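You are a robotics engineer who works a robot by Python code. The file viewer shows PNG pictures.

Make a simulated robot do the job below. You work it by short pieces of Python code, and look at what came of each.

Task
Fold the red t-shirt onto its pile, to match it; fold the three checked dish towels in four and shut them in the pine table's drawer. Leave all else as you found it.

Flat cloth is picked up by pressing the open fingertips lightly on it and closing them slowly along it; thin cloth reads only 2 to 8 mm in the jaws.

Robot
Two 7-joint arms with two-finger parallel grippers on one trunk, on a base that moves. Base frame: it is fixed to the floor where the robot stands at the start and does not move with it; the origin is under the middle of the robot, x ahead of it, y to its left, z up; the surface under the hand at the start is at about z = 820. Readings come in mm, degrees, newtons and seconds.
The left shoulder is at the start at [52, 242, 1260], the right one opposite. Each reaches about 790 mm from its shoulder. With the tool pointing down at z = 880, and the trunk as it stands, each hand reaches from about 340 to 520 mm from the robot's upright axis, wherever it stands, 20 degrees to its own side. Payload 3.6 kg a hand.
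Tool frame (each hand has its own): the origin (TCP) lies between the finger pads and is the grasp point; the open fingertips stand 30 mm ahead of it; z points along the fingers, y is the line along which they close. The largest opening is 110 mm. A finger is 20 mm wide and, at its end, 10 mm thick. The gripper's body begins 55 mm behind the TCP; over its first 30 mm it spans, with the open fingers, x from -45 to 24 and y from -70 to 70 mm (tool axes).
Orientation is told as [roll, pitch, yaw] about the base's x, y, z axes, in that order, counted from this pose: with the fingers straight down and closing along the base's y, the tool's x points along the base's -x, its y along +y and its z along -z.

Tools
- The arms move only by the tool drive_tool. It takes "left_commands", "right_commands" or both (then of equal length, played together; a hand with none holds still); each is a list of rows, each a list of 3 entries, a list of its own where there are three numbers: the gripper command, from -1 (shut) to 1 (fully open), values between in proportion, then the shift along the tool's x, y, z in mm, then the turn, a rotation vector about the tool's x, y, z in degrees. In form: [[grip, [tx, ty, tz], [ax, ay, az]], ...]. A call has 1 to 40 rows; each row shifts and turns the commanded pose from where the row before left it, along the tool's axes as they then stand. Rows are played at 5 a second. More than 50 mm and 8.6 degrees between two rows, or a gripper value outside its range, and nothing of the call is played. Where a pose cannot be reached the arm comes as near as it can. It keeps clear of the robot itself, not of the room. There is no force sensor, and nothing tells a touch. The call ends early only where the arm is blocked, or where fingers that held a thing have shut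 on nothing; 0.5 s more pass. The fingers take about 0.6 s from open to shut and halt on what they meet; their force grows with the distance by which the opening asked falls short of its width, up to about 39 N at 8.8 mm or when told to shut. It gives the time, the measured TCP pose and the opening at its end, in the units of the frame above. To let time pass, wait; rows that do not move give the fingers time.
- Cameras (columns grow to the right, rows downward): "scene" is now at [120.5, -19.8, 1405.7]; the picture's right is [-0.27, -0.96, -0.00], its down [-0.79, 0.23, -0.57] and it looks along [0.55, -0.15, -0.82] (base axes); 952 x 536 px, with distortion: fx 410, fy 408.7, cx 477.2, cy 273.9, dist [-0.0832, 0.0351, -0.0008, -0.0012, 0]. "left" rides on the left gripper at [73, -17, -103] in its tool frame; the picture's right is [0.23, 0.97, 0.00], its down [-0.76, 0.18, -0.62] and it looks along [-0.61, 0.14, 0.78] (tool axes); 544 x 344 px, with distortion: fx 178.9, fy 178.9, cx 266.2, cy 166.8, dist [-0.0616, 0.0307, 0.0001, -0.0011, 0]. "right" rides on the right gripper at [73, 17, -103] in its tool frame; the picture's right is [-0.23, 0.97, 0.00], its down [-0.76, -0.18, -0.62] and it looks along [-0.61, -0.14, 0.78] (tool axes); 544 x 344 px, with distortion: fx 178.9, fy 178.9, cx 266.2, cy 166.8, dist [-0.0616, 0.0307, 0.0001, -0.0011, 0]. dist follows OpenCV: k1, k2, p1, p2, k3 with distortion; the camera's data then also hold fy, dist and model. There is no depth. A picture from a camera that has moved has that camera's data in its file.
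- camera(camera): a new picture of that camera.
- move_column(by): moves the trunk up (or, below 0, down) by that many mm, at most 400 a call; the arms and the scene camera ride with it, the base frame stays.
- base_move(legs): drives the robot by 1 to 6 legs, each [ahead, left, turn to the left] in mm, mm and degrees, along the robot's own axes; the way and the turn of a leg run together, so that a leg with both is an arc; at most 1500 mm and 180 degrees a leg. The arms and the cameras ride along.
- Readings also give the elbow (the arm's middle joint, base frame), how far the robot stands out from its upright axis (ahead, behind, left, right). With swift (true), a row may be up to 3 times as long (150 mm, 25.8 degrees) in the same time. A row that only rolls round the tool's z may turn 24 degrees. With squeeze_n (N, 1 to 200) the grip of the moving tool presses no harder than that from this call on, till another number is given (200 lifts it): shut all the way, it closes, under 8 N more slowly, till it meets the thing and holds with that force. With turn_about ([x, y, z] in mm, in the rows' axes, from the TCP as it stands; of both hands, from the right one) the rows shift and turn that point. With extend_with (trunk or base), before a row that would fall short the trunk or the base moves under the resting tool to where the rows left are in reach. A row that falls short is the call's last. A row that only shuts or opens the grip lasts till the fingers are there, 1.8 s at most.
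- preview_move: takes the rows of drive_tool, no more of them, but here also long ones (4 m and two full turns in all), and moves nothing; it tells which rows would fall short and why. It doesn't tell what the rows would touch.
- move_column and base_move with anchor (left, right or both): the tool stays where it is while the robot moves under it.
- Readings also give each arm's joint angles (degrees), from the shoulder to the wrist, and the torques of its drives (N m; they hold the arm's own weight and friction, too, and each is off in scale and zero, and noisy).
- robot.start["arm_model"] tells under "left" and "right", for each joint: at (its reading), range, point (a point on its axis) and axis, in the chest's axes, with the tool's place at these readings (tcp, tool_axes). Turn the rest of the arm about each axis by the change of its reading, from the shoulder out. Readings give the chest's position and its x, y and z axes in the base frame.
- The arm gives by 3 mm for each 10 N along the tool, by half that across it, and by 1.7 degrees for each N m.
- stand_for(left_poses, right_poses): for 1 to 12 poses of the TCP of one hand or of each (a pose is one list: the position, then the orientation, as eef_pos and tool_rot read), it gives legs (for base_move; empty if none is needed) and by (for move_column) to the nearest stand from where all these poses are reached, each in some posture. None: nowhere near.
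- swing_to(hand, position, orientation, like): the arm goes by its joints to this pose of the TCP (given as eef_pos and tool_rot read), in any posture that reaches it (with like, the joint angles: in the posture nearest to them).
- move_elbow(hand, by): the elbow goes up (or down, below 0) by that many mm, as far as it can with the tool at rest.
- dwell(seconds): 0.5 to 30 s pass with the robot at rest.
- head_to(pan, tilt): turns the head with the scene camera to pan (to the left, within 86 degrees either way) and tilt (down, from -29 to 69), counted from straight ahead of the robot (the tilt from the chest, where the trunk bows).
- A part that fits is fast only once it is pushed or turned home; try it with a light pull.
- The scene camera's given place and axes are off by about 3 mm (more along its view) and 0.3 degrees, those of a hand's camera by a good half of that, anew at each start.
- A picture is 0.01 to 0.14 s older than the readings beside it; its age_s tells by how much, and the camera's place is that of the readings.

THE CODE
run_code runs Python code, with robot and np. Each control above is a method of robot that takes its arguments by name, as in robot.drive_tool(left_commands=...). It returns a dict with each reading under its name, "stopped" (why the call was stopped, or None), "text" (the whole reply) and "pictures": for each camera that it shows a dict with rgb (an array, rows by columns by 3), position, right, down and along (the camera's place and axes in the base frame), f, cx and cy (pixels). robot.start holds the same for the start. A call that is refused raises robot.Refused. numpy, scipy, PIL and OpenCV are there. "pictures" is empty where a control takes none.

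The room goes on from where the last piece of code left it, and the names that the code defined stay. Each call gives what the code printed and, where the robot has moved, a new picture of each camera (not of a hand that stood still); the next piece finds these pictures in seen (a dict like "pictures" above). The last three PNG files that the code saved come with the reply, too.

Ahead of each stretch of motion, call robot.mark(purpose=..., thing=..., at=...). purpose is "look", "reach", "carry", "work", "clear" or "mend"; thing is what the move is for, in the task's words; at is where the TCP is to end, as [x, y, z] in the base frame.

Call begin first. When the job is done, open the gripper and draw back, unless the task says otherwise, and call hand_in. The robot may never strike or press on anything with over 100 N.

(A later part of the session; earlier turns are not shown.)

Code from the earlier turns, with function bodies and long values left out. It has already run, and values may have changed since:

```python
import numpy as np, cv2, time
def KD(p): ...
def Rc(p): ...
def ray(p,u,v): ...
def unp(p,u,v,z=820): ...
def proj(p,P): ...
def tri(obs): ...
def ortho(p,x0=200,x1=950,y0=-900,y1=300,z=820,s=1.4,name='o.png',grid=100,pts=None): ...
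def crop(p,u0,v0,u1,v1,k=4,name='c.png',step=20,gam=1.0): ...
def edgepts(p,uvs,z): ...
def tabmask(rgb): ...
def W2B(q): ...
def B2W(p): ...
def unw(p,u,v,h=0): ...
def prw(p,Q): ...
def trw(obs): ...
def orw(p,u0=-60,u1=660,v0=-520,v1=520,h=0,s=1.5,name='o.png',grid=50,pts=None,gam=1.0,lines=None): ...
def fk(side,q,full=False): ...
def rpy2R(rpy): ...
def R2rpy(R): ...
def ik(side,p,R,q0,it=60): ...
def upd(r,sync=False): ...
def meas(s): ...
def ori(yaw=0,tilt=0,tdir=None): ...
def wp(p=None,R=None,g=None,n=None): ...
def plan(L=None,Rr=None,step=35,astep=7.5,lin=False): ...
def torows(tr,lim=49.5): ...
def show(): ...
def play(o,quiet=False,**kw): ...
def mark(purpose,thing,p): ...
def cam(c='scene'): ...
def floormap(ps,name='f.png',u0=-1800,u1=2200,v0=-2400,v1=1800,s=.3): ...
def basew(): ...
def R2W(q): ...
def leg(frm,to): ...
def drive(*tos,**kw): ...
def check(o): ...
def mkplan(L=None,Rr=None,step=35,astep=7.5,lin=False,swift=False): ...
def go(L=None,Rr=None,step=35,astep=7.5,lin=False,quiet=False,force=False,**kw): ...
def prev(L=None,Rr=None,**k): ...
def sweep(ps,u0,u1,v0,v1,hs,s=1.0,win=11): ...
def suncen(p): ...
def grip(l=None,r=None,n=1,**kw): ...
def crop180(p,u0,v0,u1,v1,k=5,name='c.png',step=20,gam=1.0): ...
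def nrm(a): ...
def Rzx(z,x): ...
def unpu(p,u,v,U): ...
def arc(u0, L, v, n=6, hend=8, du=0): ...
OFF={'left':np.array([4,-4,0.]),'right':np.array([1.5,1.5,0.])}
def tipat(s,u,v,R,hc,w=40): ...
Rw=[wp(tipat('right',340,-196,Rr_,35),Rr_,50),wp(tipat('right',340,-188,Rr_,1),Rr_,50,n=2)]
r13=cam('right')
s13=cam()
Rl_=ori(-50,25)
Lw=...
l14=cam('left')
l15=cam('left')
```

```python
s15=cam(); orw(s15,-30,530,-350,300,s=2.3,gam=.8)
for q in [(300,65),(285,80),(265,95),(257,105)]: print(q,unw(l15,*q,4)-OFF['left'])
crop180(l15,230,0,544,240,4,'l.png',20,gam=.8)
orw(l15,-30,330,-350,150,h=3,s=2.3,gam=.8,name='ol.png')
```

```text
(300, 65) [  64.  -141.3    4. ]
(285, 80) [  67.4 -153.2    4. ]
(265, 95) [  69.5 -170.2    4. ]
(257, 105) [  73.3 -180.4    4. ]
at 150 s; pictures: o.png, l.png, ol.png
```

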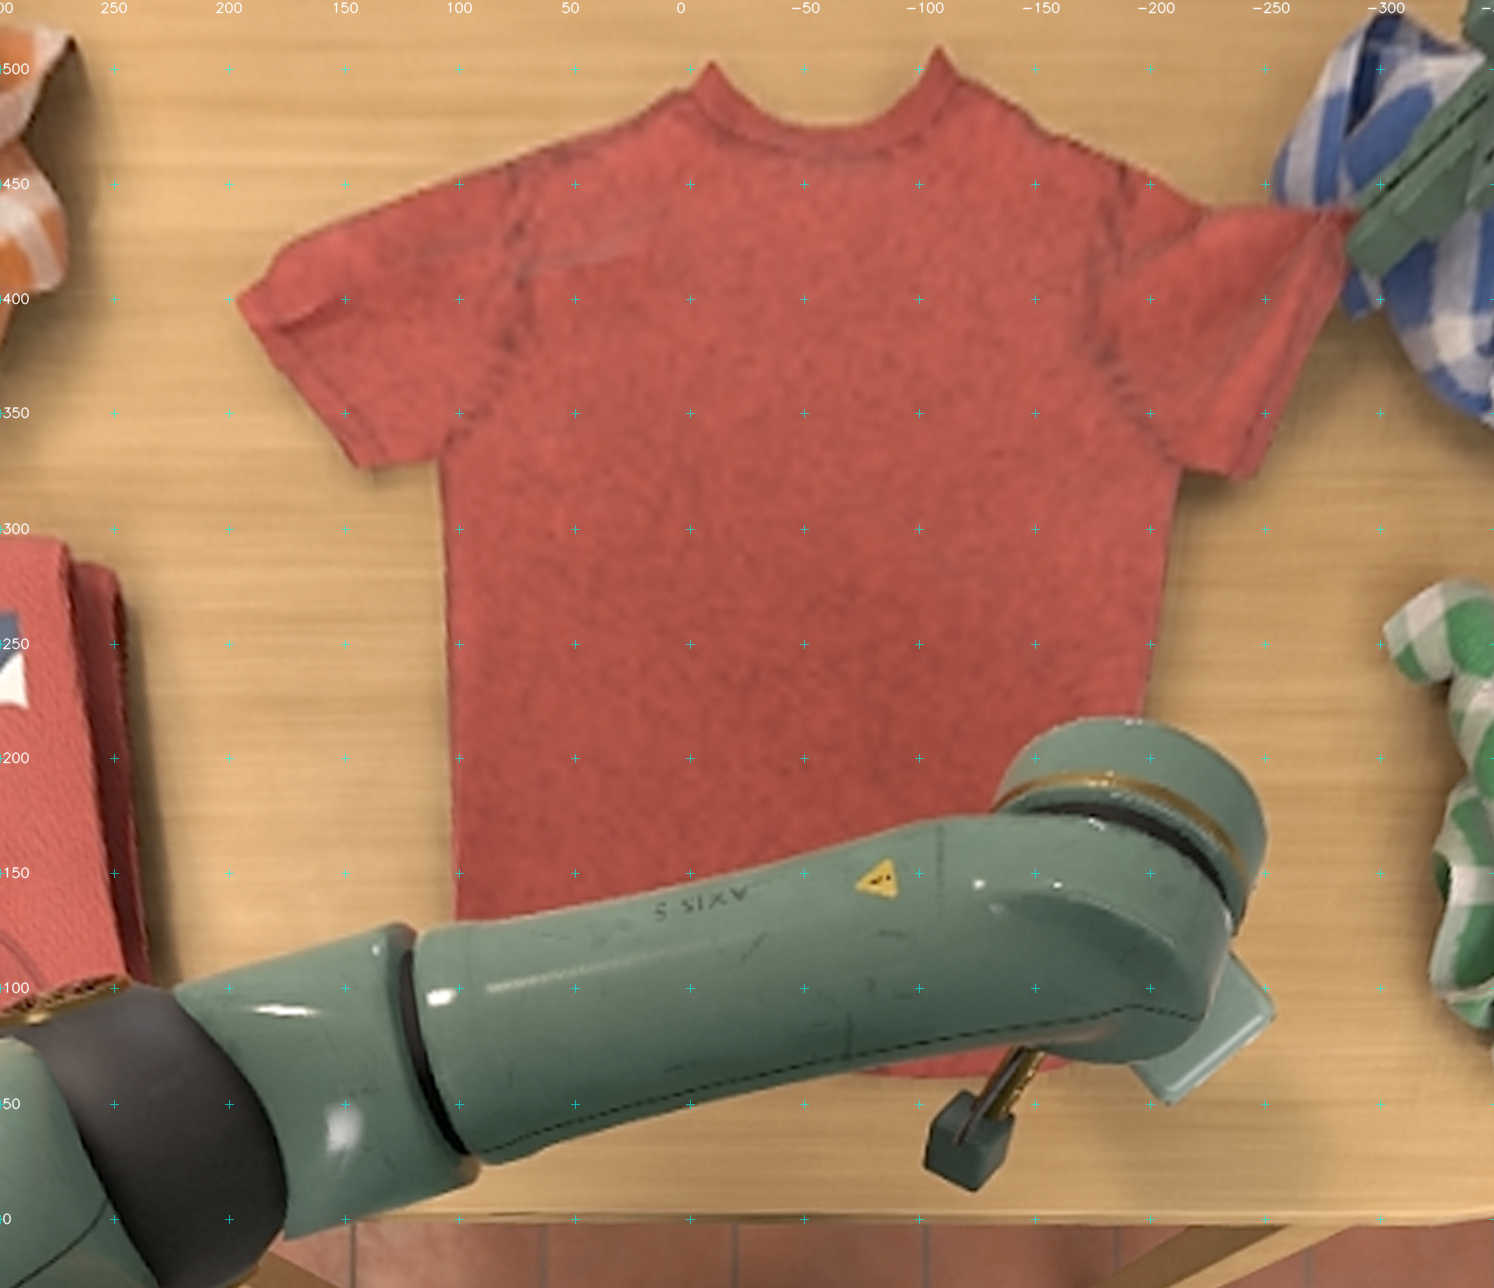

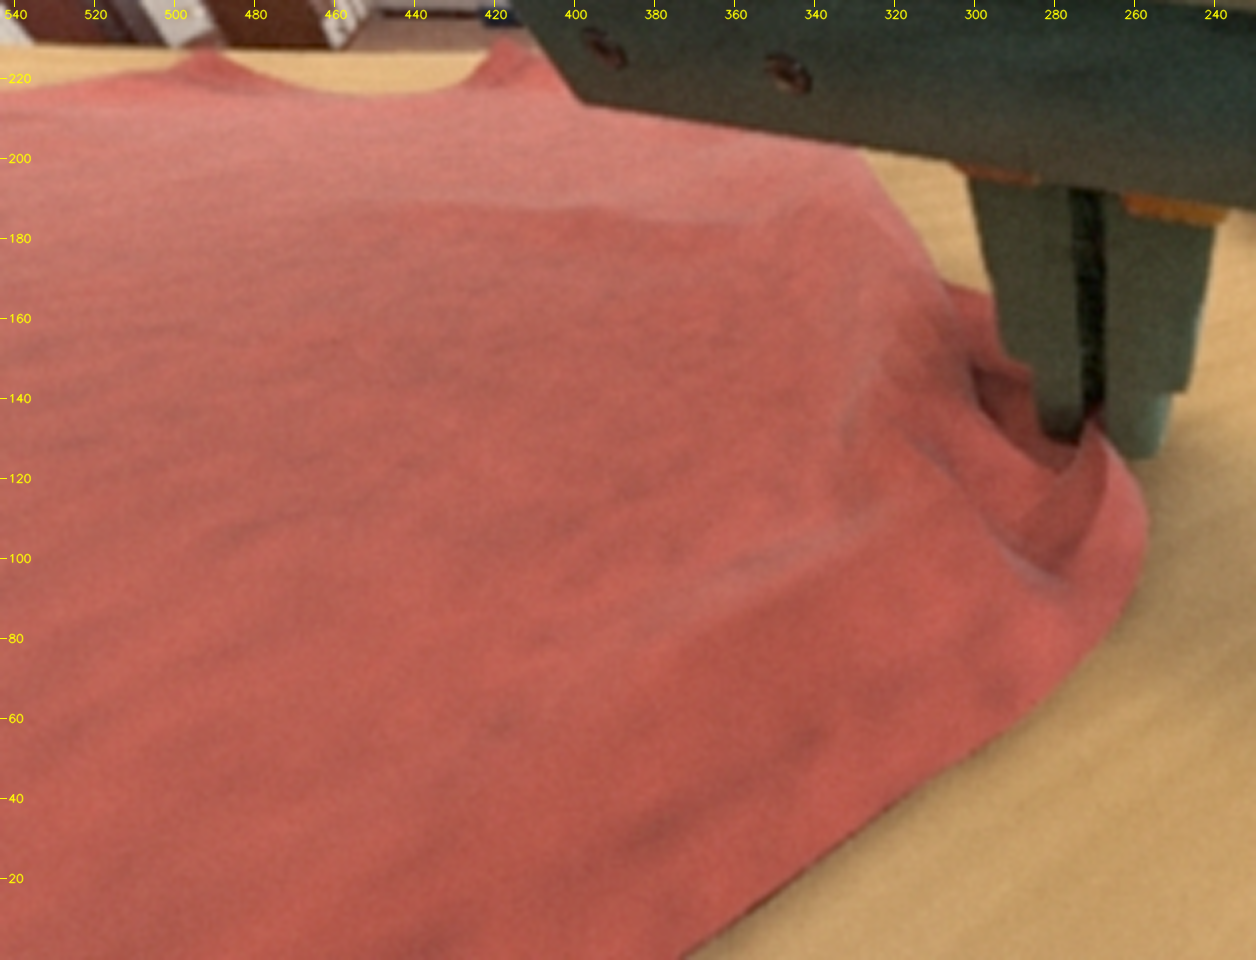

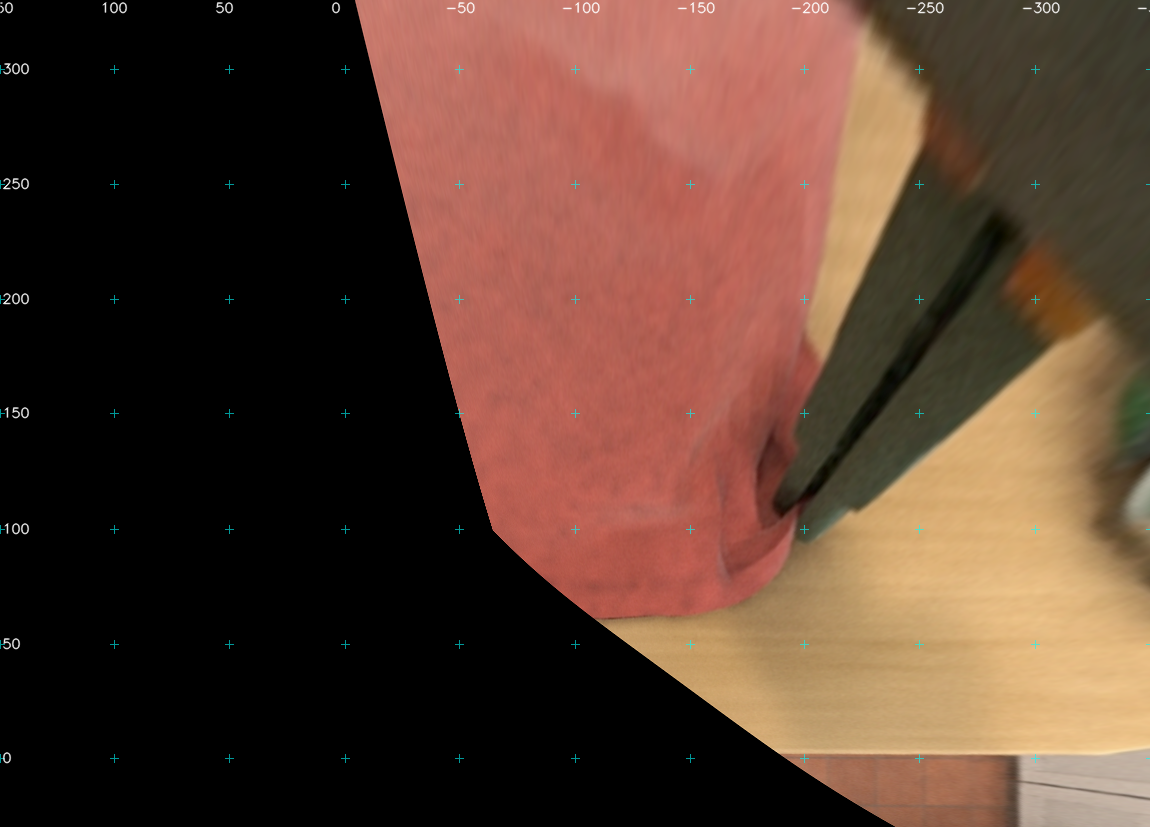

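```python
oL,oR=OFF['left'],OFF['right']
L2=[wp(oL+[101,-178,32],ori(-52,22)),wp(oL+[99,-146,48],ori(-56,15)),wp(oL+[98,-114,36],ori(-60,8)),wp(oL+[98,-91,16],ori(-62,0))]
R2=[wp(oR+[394,-225,82],ori(74,28,55)),wp(oR+[393,-144,120],ori(66,36,42)),wp(oR+[392,-65,80],ori(60,43,38)),wp(oR+[392,-3,22],ori(55,47,36))]
mark('work','red t-shirt',R2[-1]['p'])
go(L2,R2,step=22)
s16=cam(); orw(s16,-30,530,-350,300,s=2.3,gam=.8)
```

```text
left tip [102.  -95.1  16.5] err [ 0.  -0.1  0.5] ang 0.2 w 2.9 q [  46   -3  -74   86   82 -124   56] elb [  9. 179. 211.]
right tip [392.9  -2.   22.8] err [-0.6 -0.5  0.8] ang 0.3 w 2.4 q [ 43   3 -43  60  38 -48  -6] elb [  23. -256.  205.]
at 155 s; pictures: scene, right, left, o.png
```

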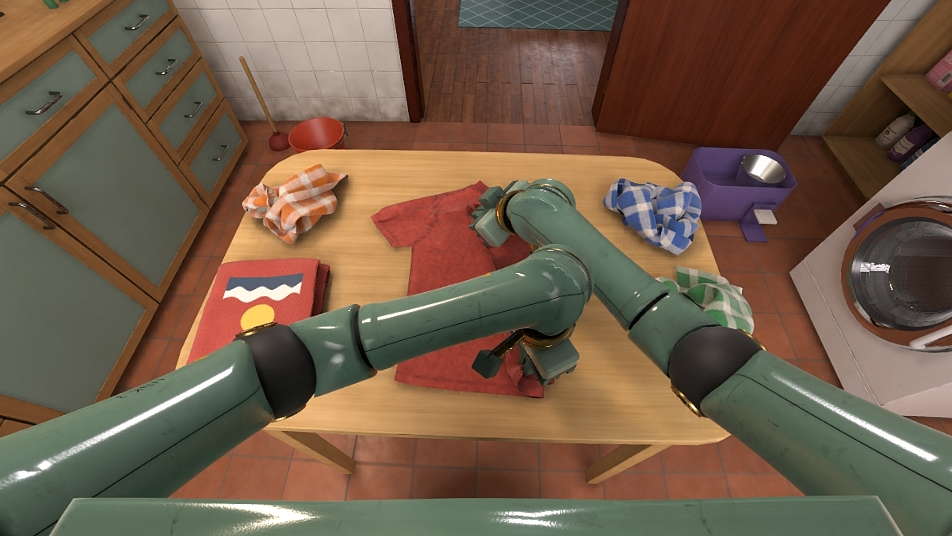

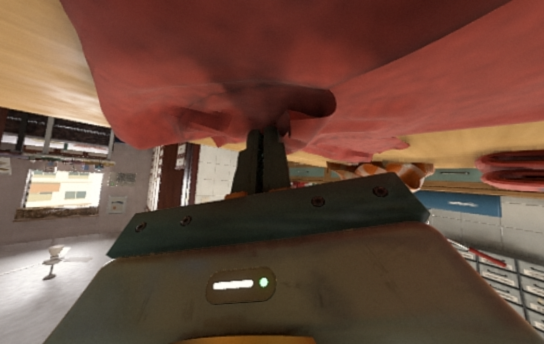

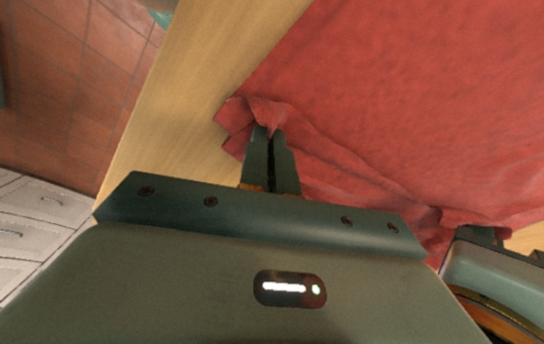

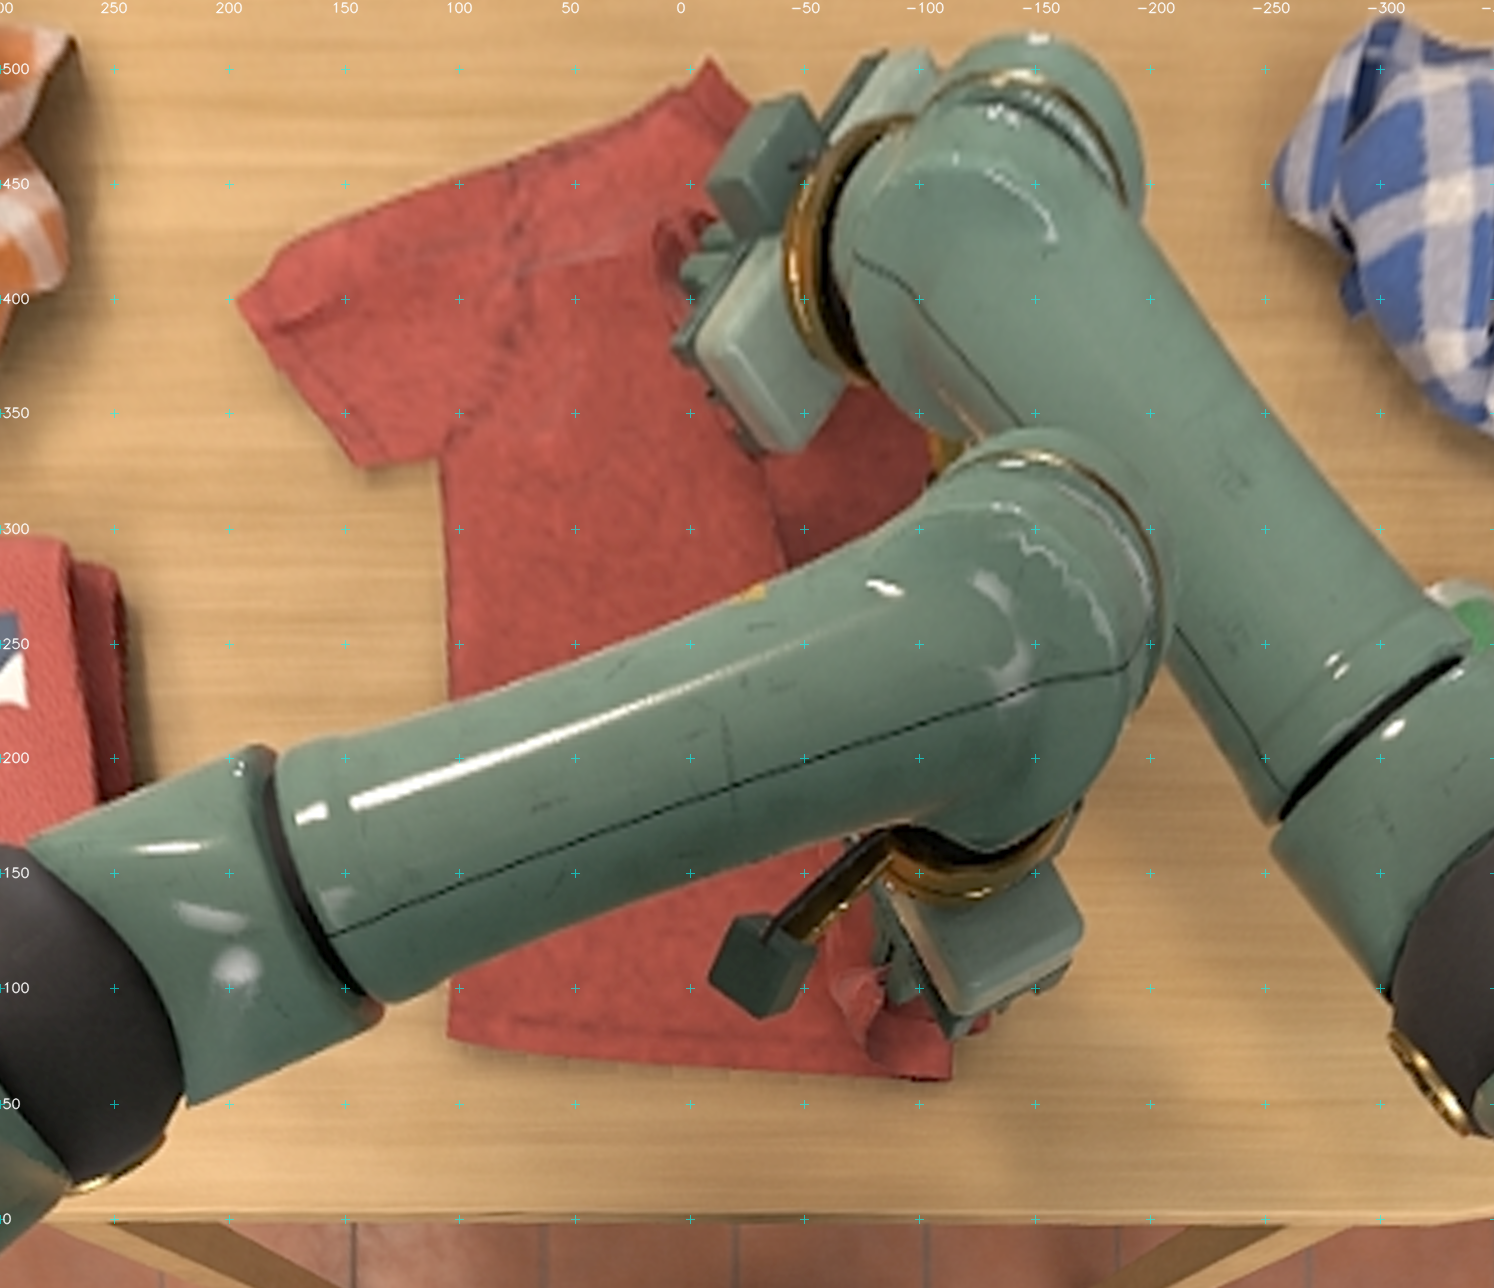

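```python
mark('clear','red t-shirt',[370,230,110])
L3=[wp(g=32,n=2),wp(oL+[98,-88,70],None,36),wp([200,90,130],ori(-70,20),45),wp([370,235,110],ori(-75,28,-65),45)]
R3=[wp(g=28,n=2),wp(oR+[385,-5,75],None,32),wp([300,-140,130],ori(55,30),45),wp([200,-240,130],ori(50,20),45)]
go(L3,R3)
s17=cam(); orw(s17,-30,530,-350,300,s=2.3,gam=.8,h=6)
```

```text
left tip [369.4 234.8 110.8] err [-0.6 -0.2  0.8] ang 0.3 w 45.9 q [  56   23  -24   57   91 -105  -37] elb [ 38. 333. 275.]
right tip [ 199.4 -241.1  130.7] err [-0.6 -1.1  0.7] ang 0.2 w 43.4 q [  30   46  -28  120   94 -112   32] elb [ -58. -479.  246.]
at 168 s; pictures: scene, right, left, o.png
```

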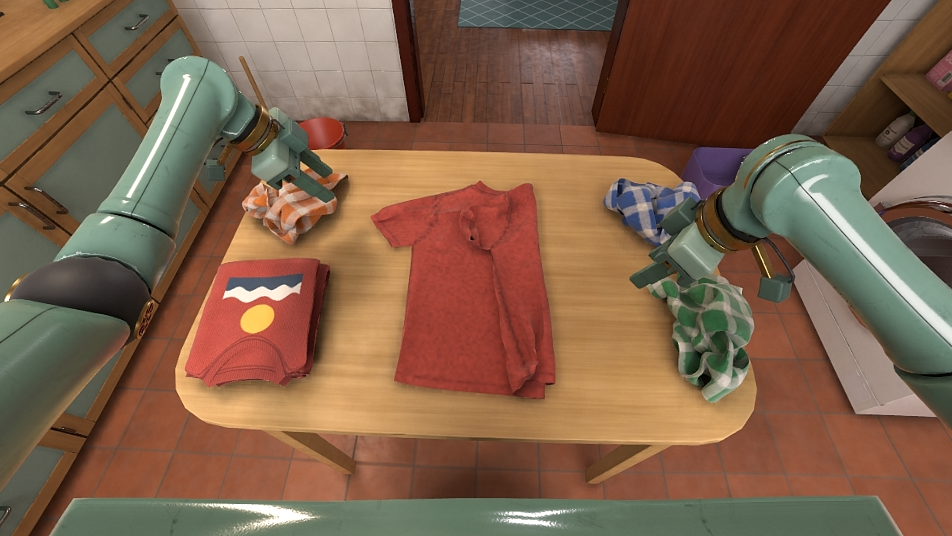

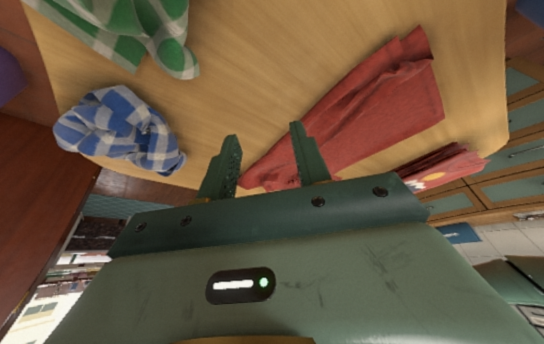

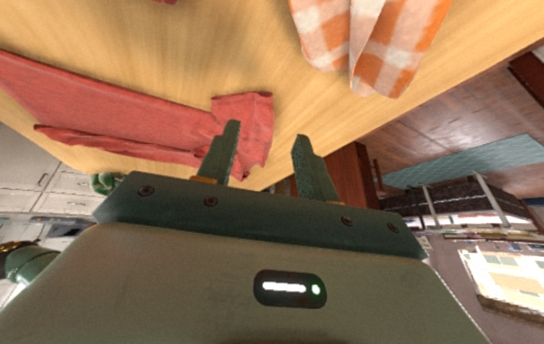

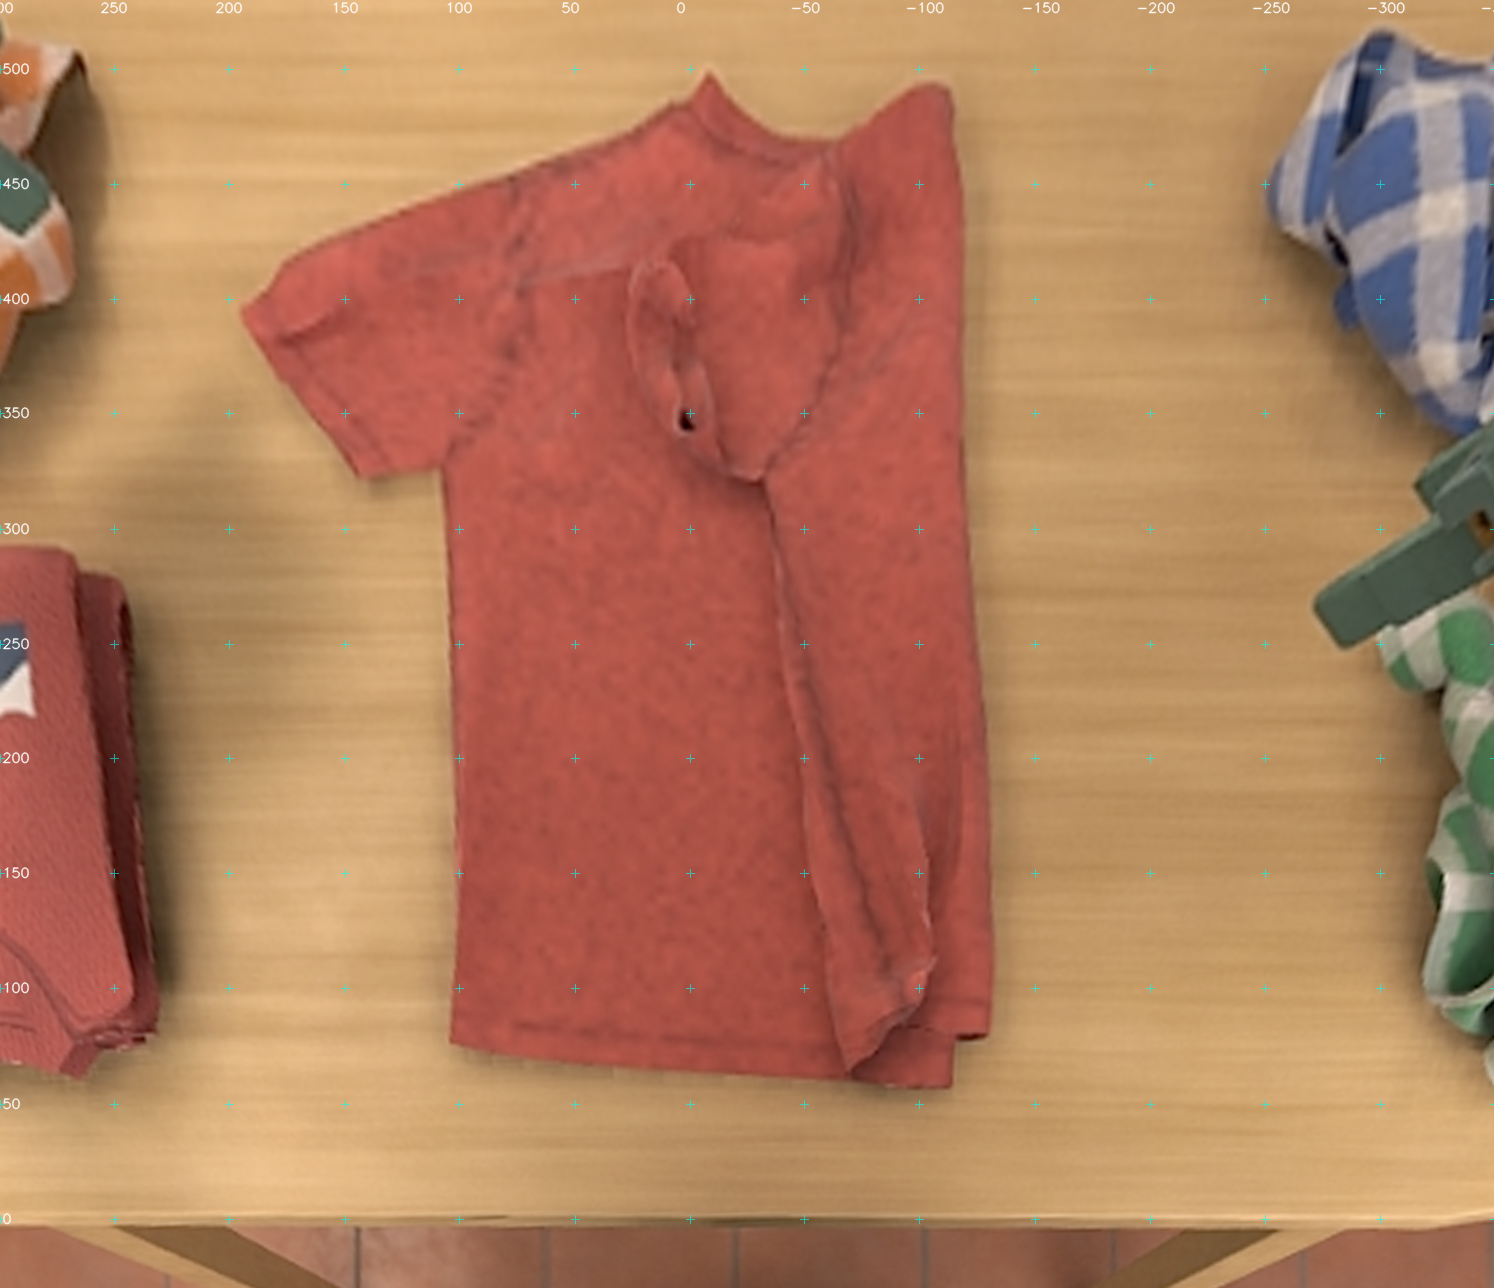

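```python
crop(s17,440,175,570,410,5,'c.png',10,gam=.7)
Lw=[wp([220,60,130],ori(-40,15),40),wp([110,-85,75],ori(0,5),40)]
Rw=[wp([280,-110,120],ori(30,30),40),wp([372,5,75],ori(16,40),40)]
mark('mend','red t-shirt',Rw[-1]['p'])
go(Lw,Rw)
l18=cam('left'); r18=cam('right')
crop180(l18,190,40,370,200,7,'l.png',10,gam=.75); crop180(r18,170,20,370,200,6,'r.png',10,gam=.7)
```

```text
PREVIEW: left hand would fall short: row 13 (row 13: the arm would meet the other arm; short by 23.0 mm and 5.0 degrees; another posture of the arm reaches the last pose; with extend_with the robot looks for a place from which the rows are in reach)
Traceback (most recent call last):
  File "code47", line 6, in <module>
    go(Lw,Rw)
    ~~^^^^^^^
  File "code15", line 20, in go
    print('PREVIEW:',t[:900]); raise RuntimeError('not in reach; nothing moved')
                               ^^^^^^^^^^^^^^^^^^^^^^^^^^^^^^^^^^^^^^^^^^^^^^^^^
RuntimeError: not in reach; nothing moved
at 168 s; pictures: scene, c.png
```

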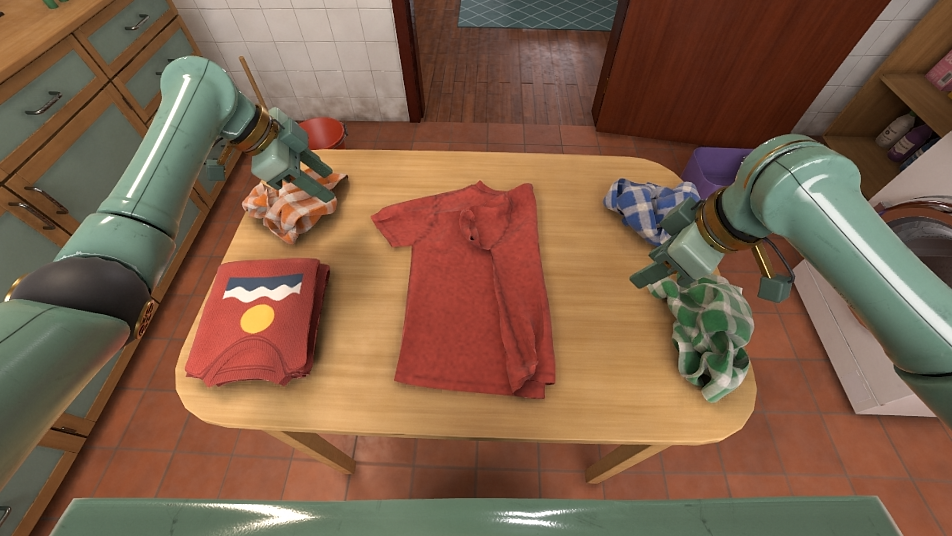

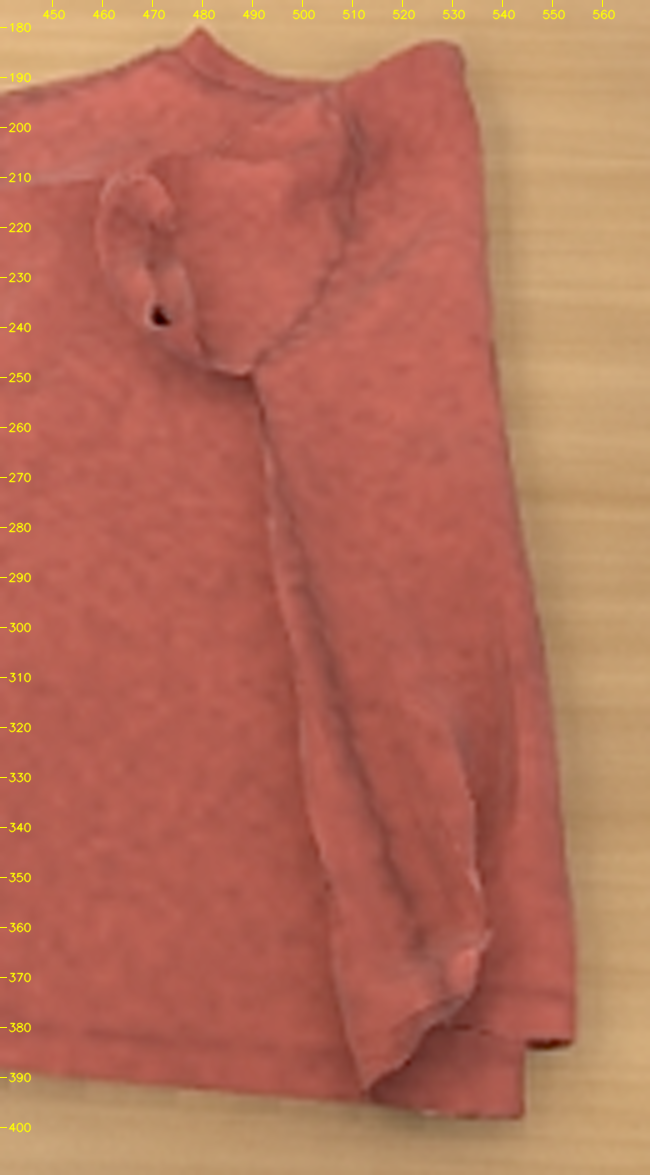

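```python
Rw=[wp([280,-110,120],ori(30,30),40),wp([345,5,70],ori(16,40),40)]
mark('mend','red t-shirt',Rw[-1]['p'])
go(None,Rw)
r18=cam('right'); crop180(r18,170,20,370,200,7,'r.png',10,gam=.7)
crop(s17,450,190,520,260,14,'c.png',5,gam=.7)
```

```text
left tip [369.9 234.8 110.4] err [-0.1 -0.2  0.4] ang 0.2 w 45.9 q [  56   23  -24   57   90 -105  -36] elb [ 38. 333. 275.]
right tip [344.4   4.8  71.5] err [-0.6 -0.2  1.5] ang 0.2 w 40.4 q [ 42   2 -49  80  29 -83  60] elb [  15. -247.  201.]
at 171 s; pictures: scene, right, r.png, c.png
```

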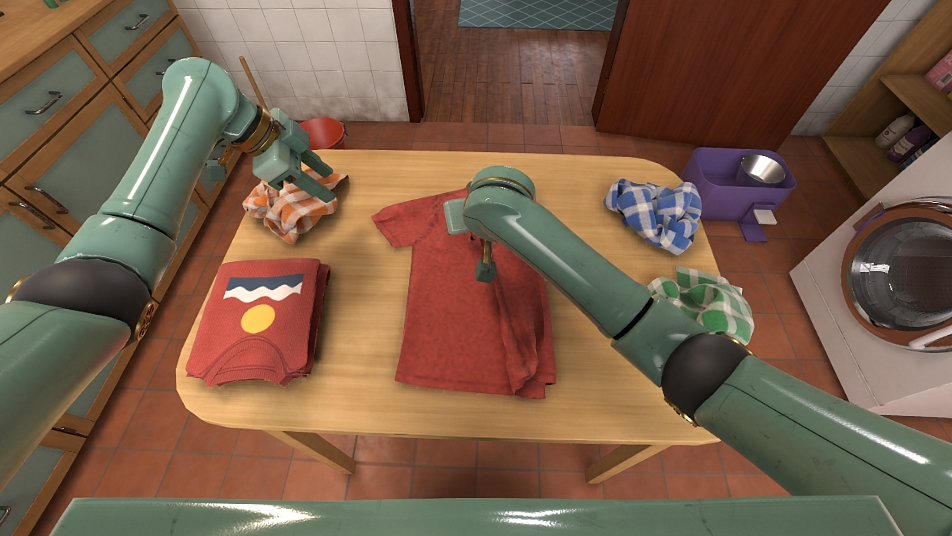

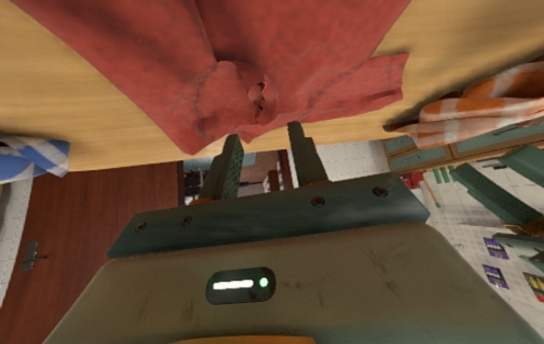

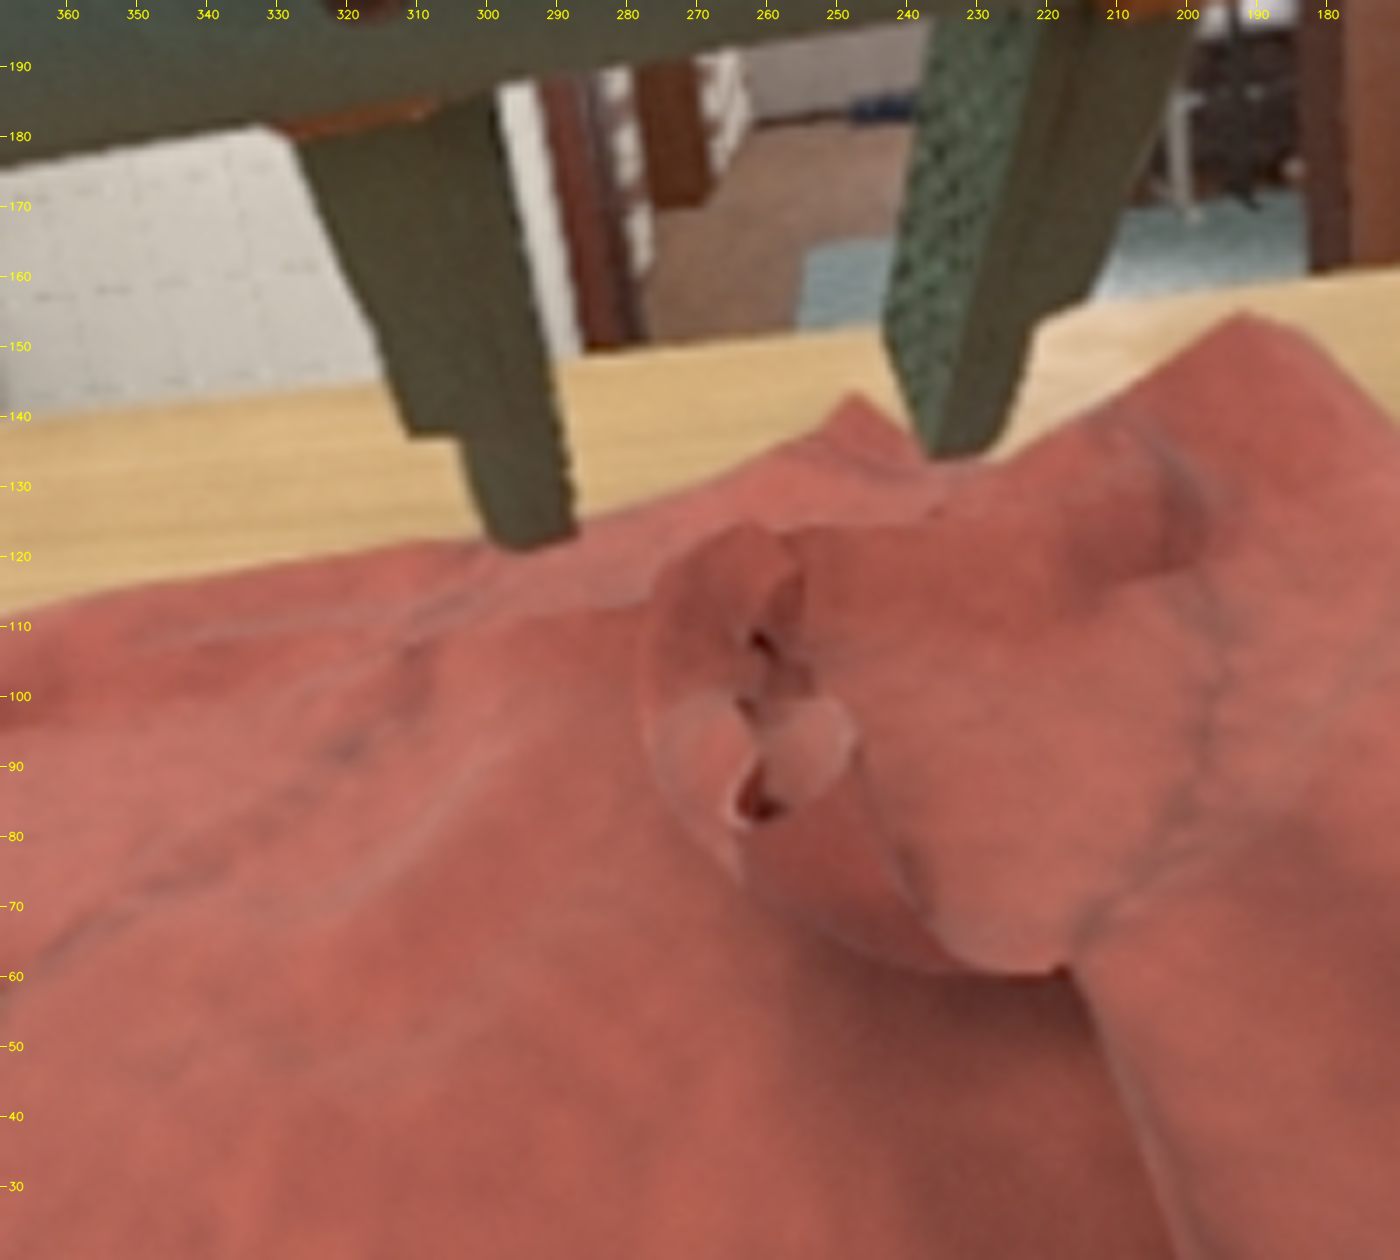

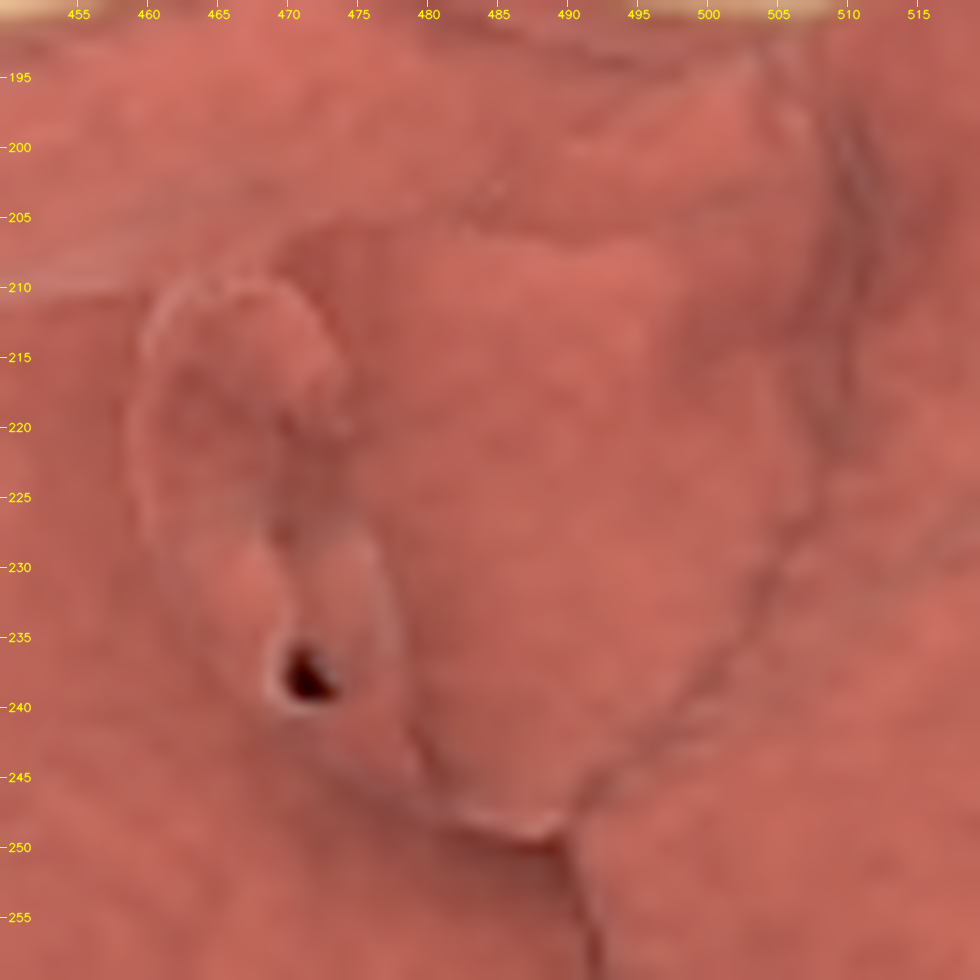

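```python
for n,o in dict(hole=[(s17,471.5,238),(r18,261,84)],top=[(s17,468,210),(r18,263,124)],h2=[(s17,470,220),(r18,261,108)],h3=[(s17,469.5,228),(r18,263,99)],arm=[(s17,490,249),(r18,217,61)],left=[(s17,459,222),(r18,278,103)],sh=[(s17,528,182.5),(r18,192,155)],N1=[(s17,479.5,180),(r18,247.5,143)]).items(): print(n,*trw(o))
r17=seen['right'] if False else None
```

```text
hole [317.3   1.5  40.9] [1.5 1.5]
top [382.3   9.4  41. ] [0.4 0.4]
h2 [366.8   6.4  31. ] [1.6 1.6]
h3 [343.9   6.   35.9] [1.4 1.4]
arm [309.5 -29.1  24.2] [3. 3.]
left [364.2  25.1  28.2] [0.5 0.5]
sh [464.4 -95.5  37.8] [7. 7.]
N1 [475.9  -7.   26.5] [1.9 1.9]
at 171 s; pictures: none, as the robot has not moved
```

```python
Rs_=ori(8,38)
go(None,[wp([366,10,52],Rs_,46),wp([378,11,25],Rs_,46,n=2),wp(g=0,n=3),wp(n=1)])
mark('mend','red t-shirt',[378,-205,95])
Rw=[wp([376,-40,75],ori(6,38)),wp([376,-130,122],ori(2,38)),wp([378,-215,85],ori(0,38))]
Lw=[wp([300,170,120],ori(-50,20),40),wp([200,70,115],ori(-25,10),40),wp([110,-60,85],ori(0,5),40)]
go(Lw,Rw,step=28)
l19=cam('left'); crop180(l19,150,20,370,200,6,'l.png',10,gam=.75); orw(l19,-30,330,-300,100,h=12,s=2.5,gam=.8,name='ol.png')
```

```text
left tip [369.8 234.7 110.4] err [-0.2 -0.3  0.4] ang 0.1 w 45.9 q [  56   23  -24   57   90 -105  -36] elb [ 38. 333. 275.]
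right tip [377.3  10.6  25.4] err [-0.7 -0.4  0.4] ang 0.1 w 1.8 q [ 47  -6 -49  57  21 -72  64] elb [  32. -204.  223.]
left tip [109.9 -59.8  85.4] err [-0.1  0.2  0.4] ang 0.3 w 39.9 q [  50    3  -71  102   95 -140  134] elb [ 28. 212. 226.]
right tip [ 377.7 -216.1   85.7] err [-0.3 -1.1  0.7] ang 0.1 w 1.8 q [ 37  20 -32  90  39 -89  59] elb [  -4. -356.  199.]
at 178 s; pictures: scene, right, left, l.png, ol.png
```

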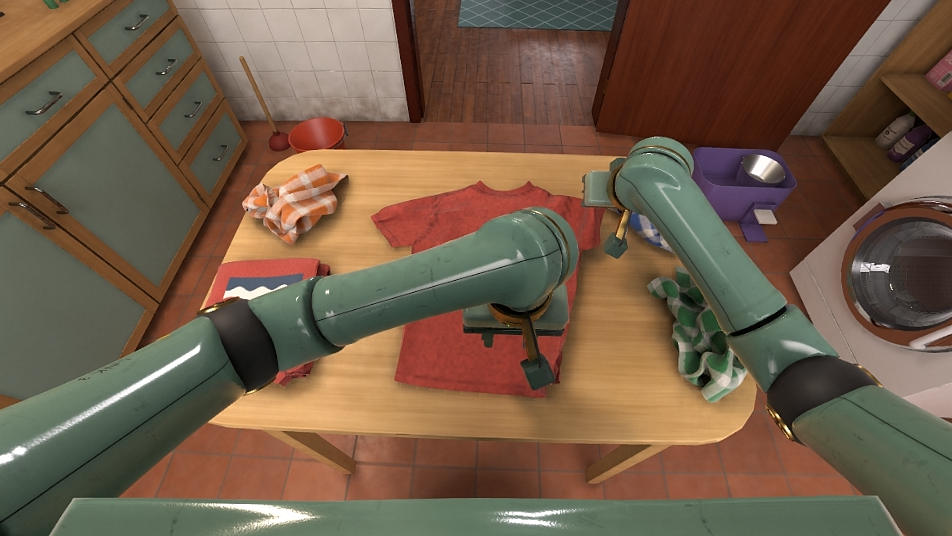

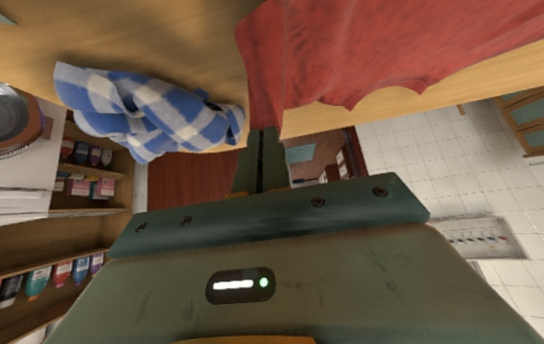

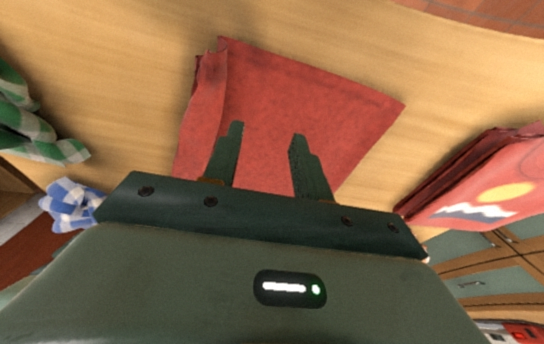

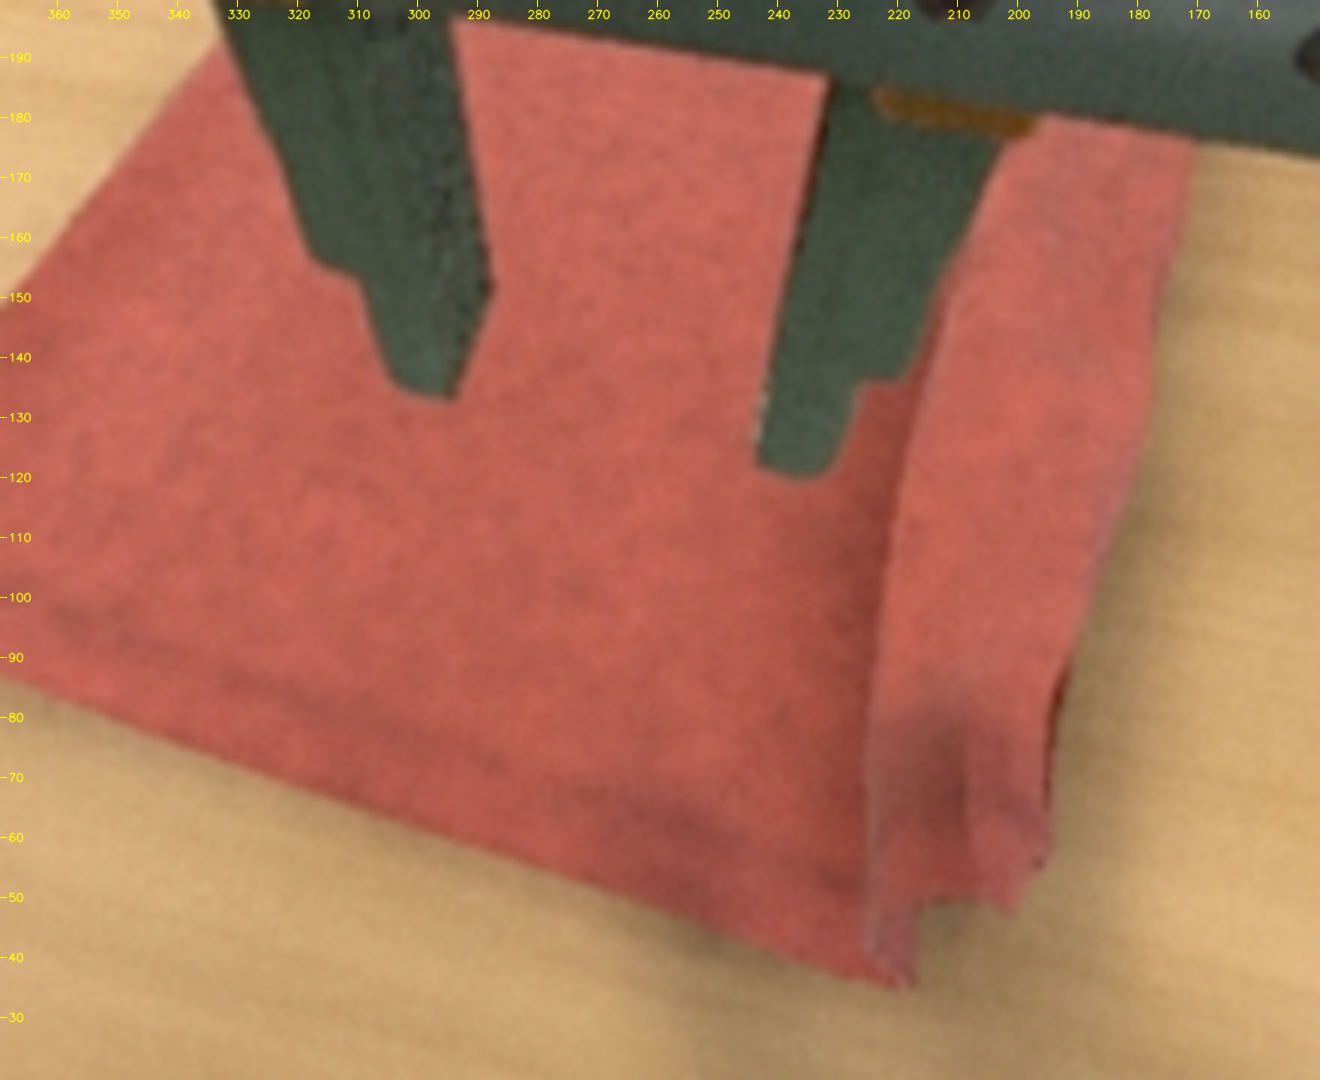

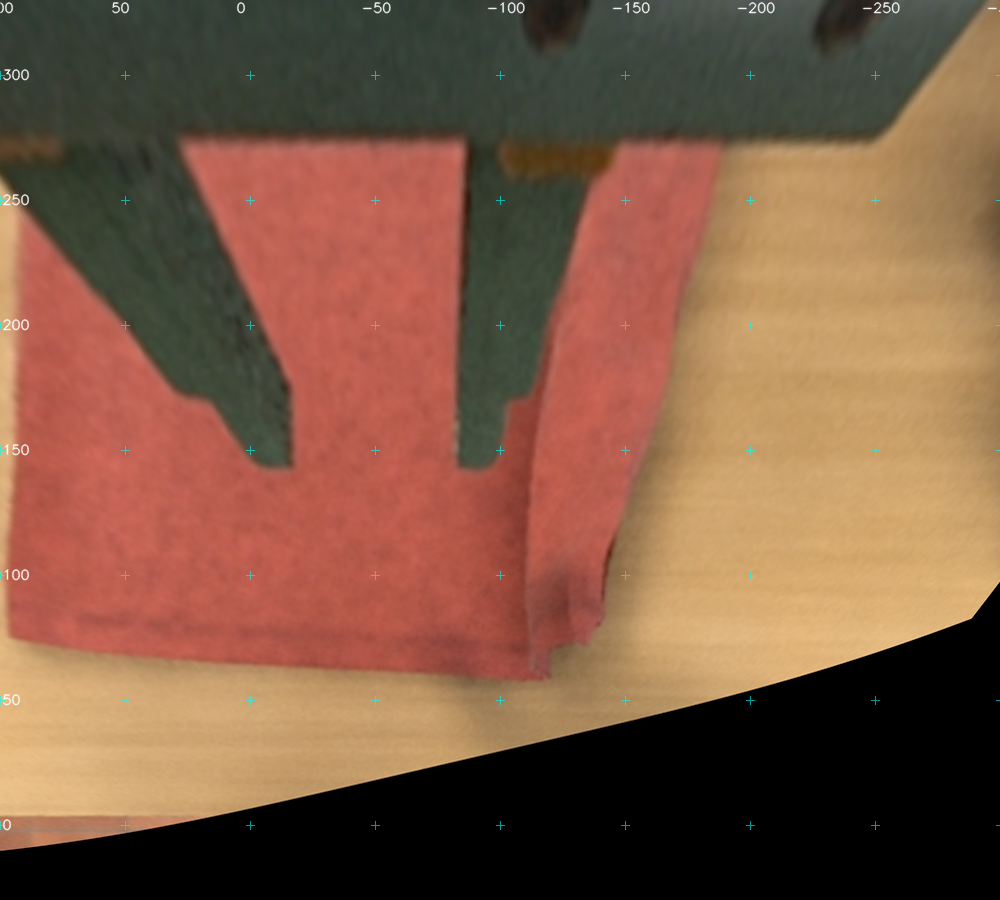

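```python
s19=cam(); crop(s19,510,325,590,410,12,'c.png',5,gam=.7)
for h in (10,20,30,40): print(h,[np.round(prw(s19,[unw(l19,*q,h)-OFF['left']])[0]) for q in [(201,47),(194,57),(218,35),(216,49),(225,60)]],unw(l19,198,52,h))
```

```text
10 [array([556., 390.]), array([561., 383.]), array([546., 399.]), array([546., 391.]), array([540., 385.])] [  77.4 -138.4   10. ]
20 [array([556., 389.]), array([560., 383.]), array([545., 398.]), array([546., 390.]), array([539., 385.])] [  74.8 -135.3   20. ]
30 [array([555., 389.]), array([559., 382.]), array([545., 397.]), array([545., 389.]), array([539., 384.])] [  72.2 -132.3   30. ]
40 [array([554., 388.]), array([558., 382.]), array([545., 396.]), array([545., 389.]), array([539., 384.])] [  69.6 -129.2   40. ]
at 178 s; pictures: c.png
```

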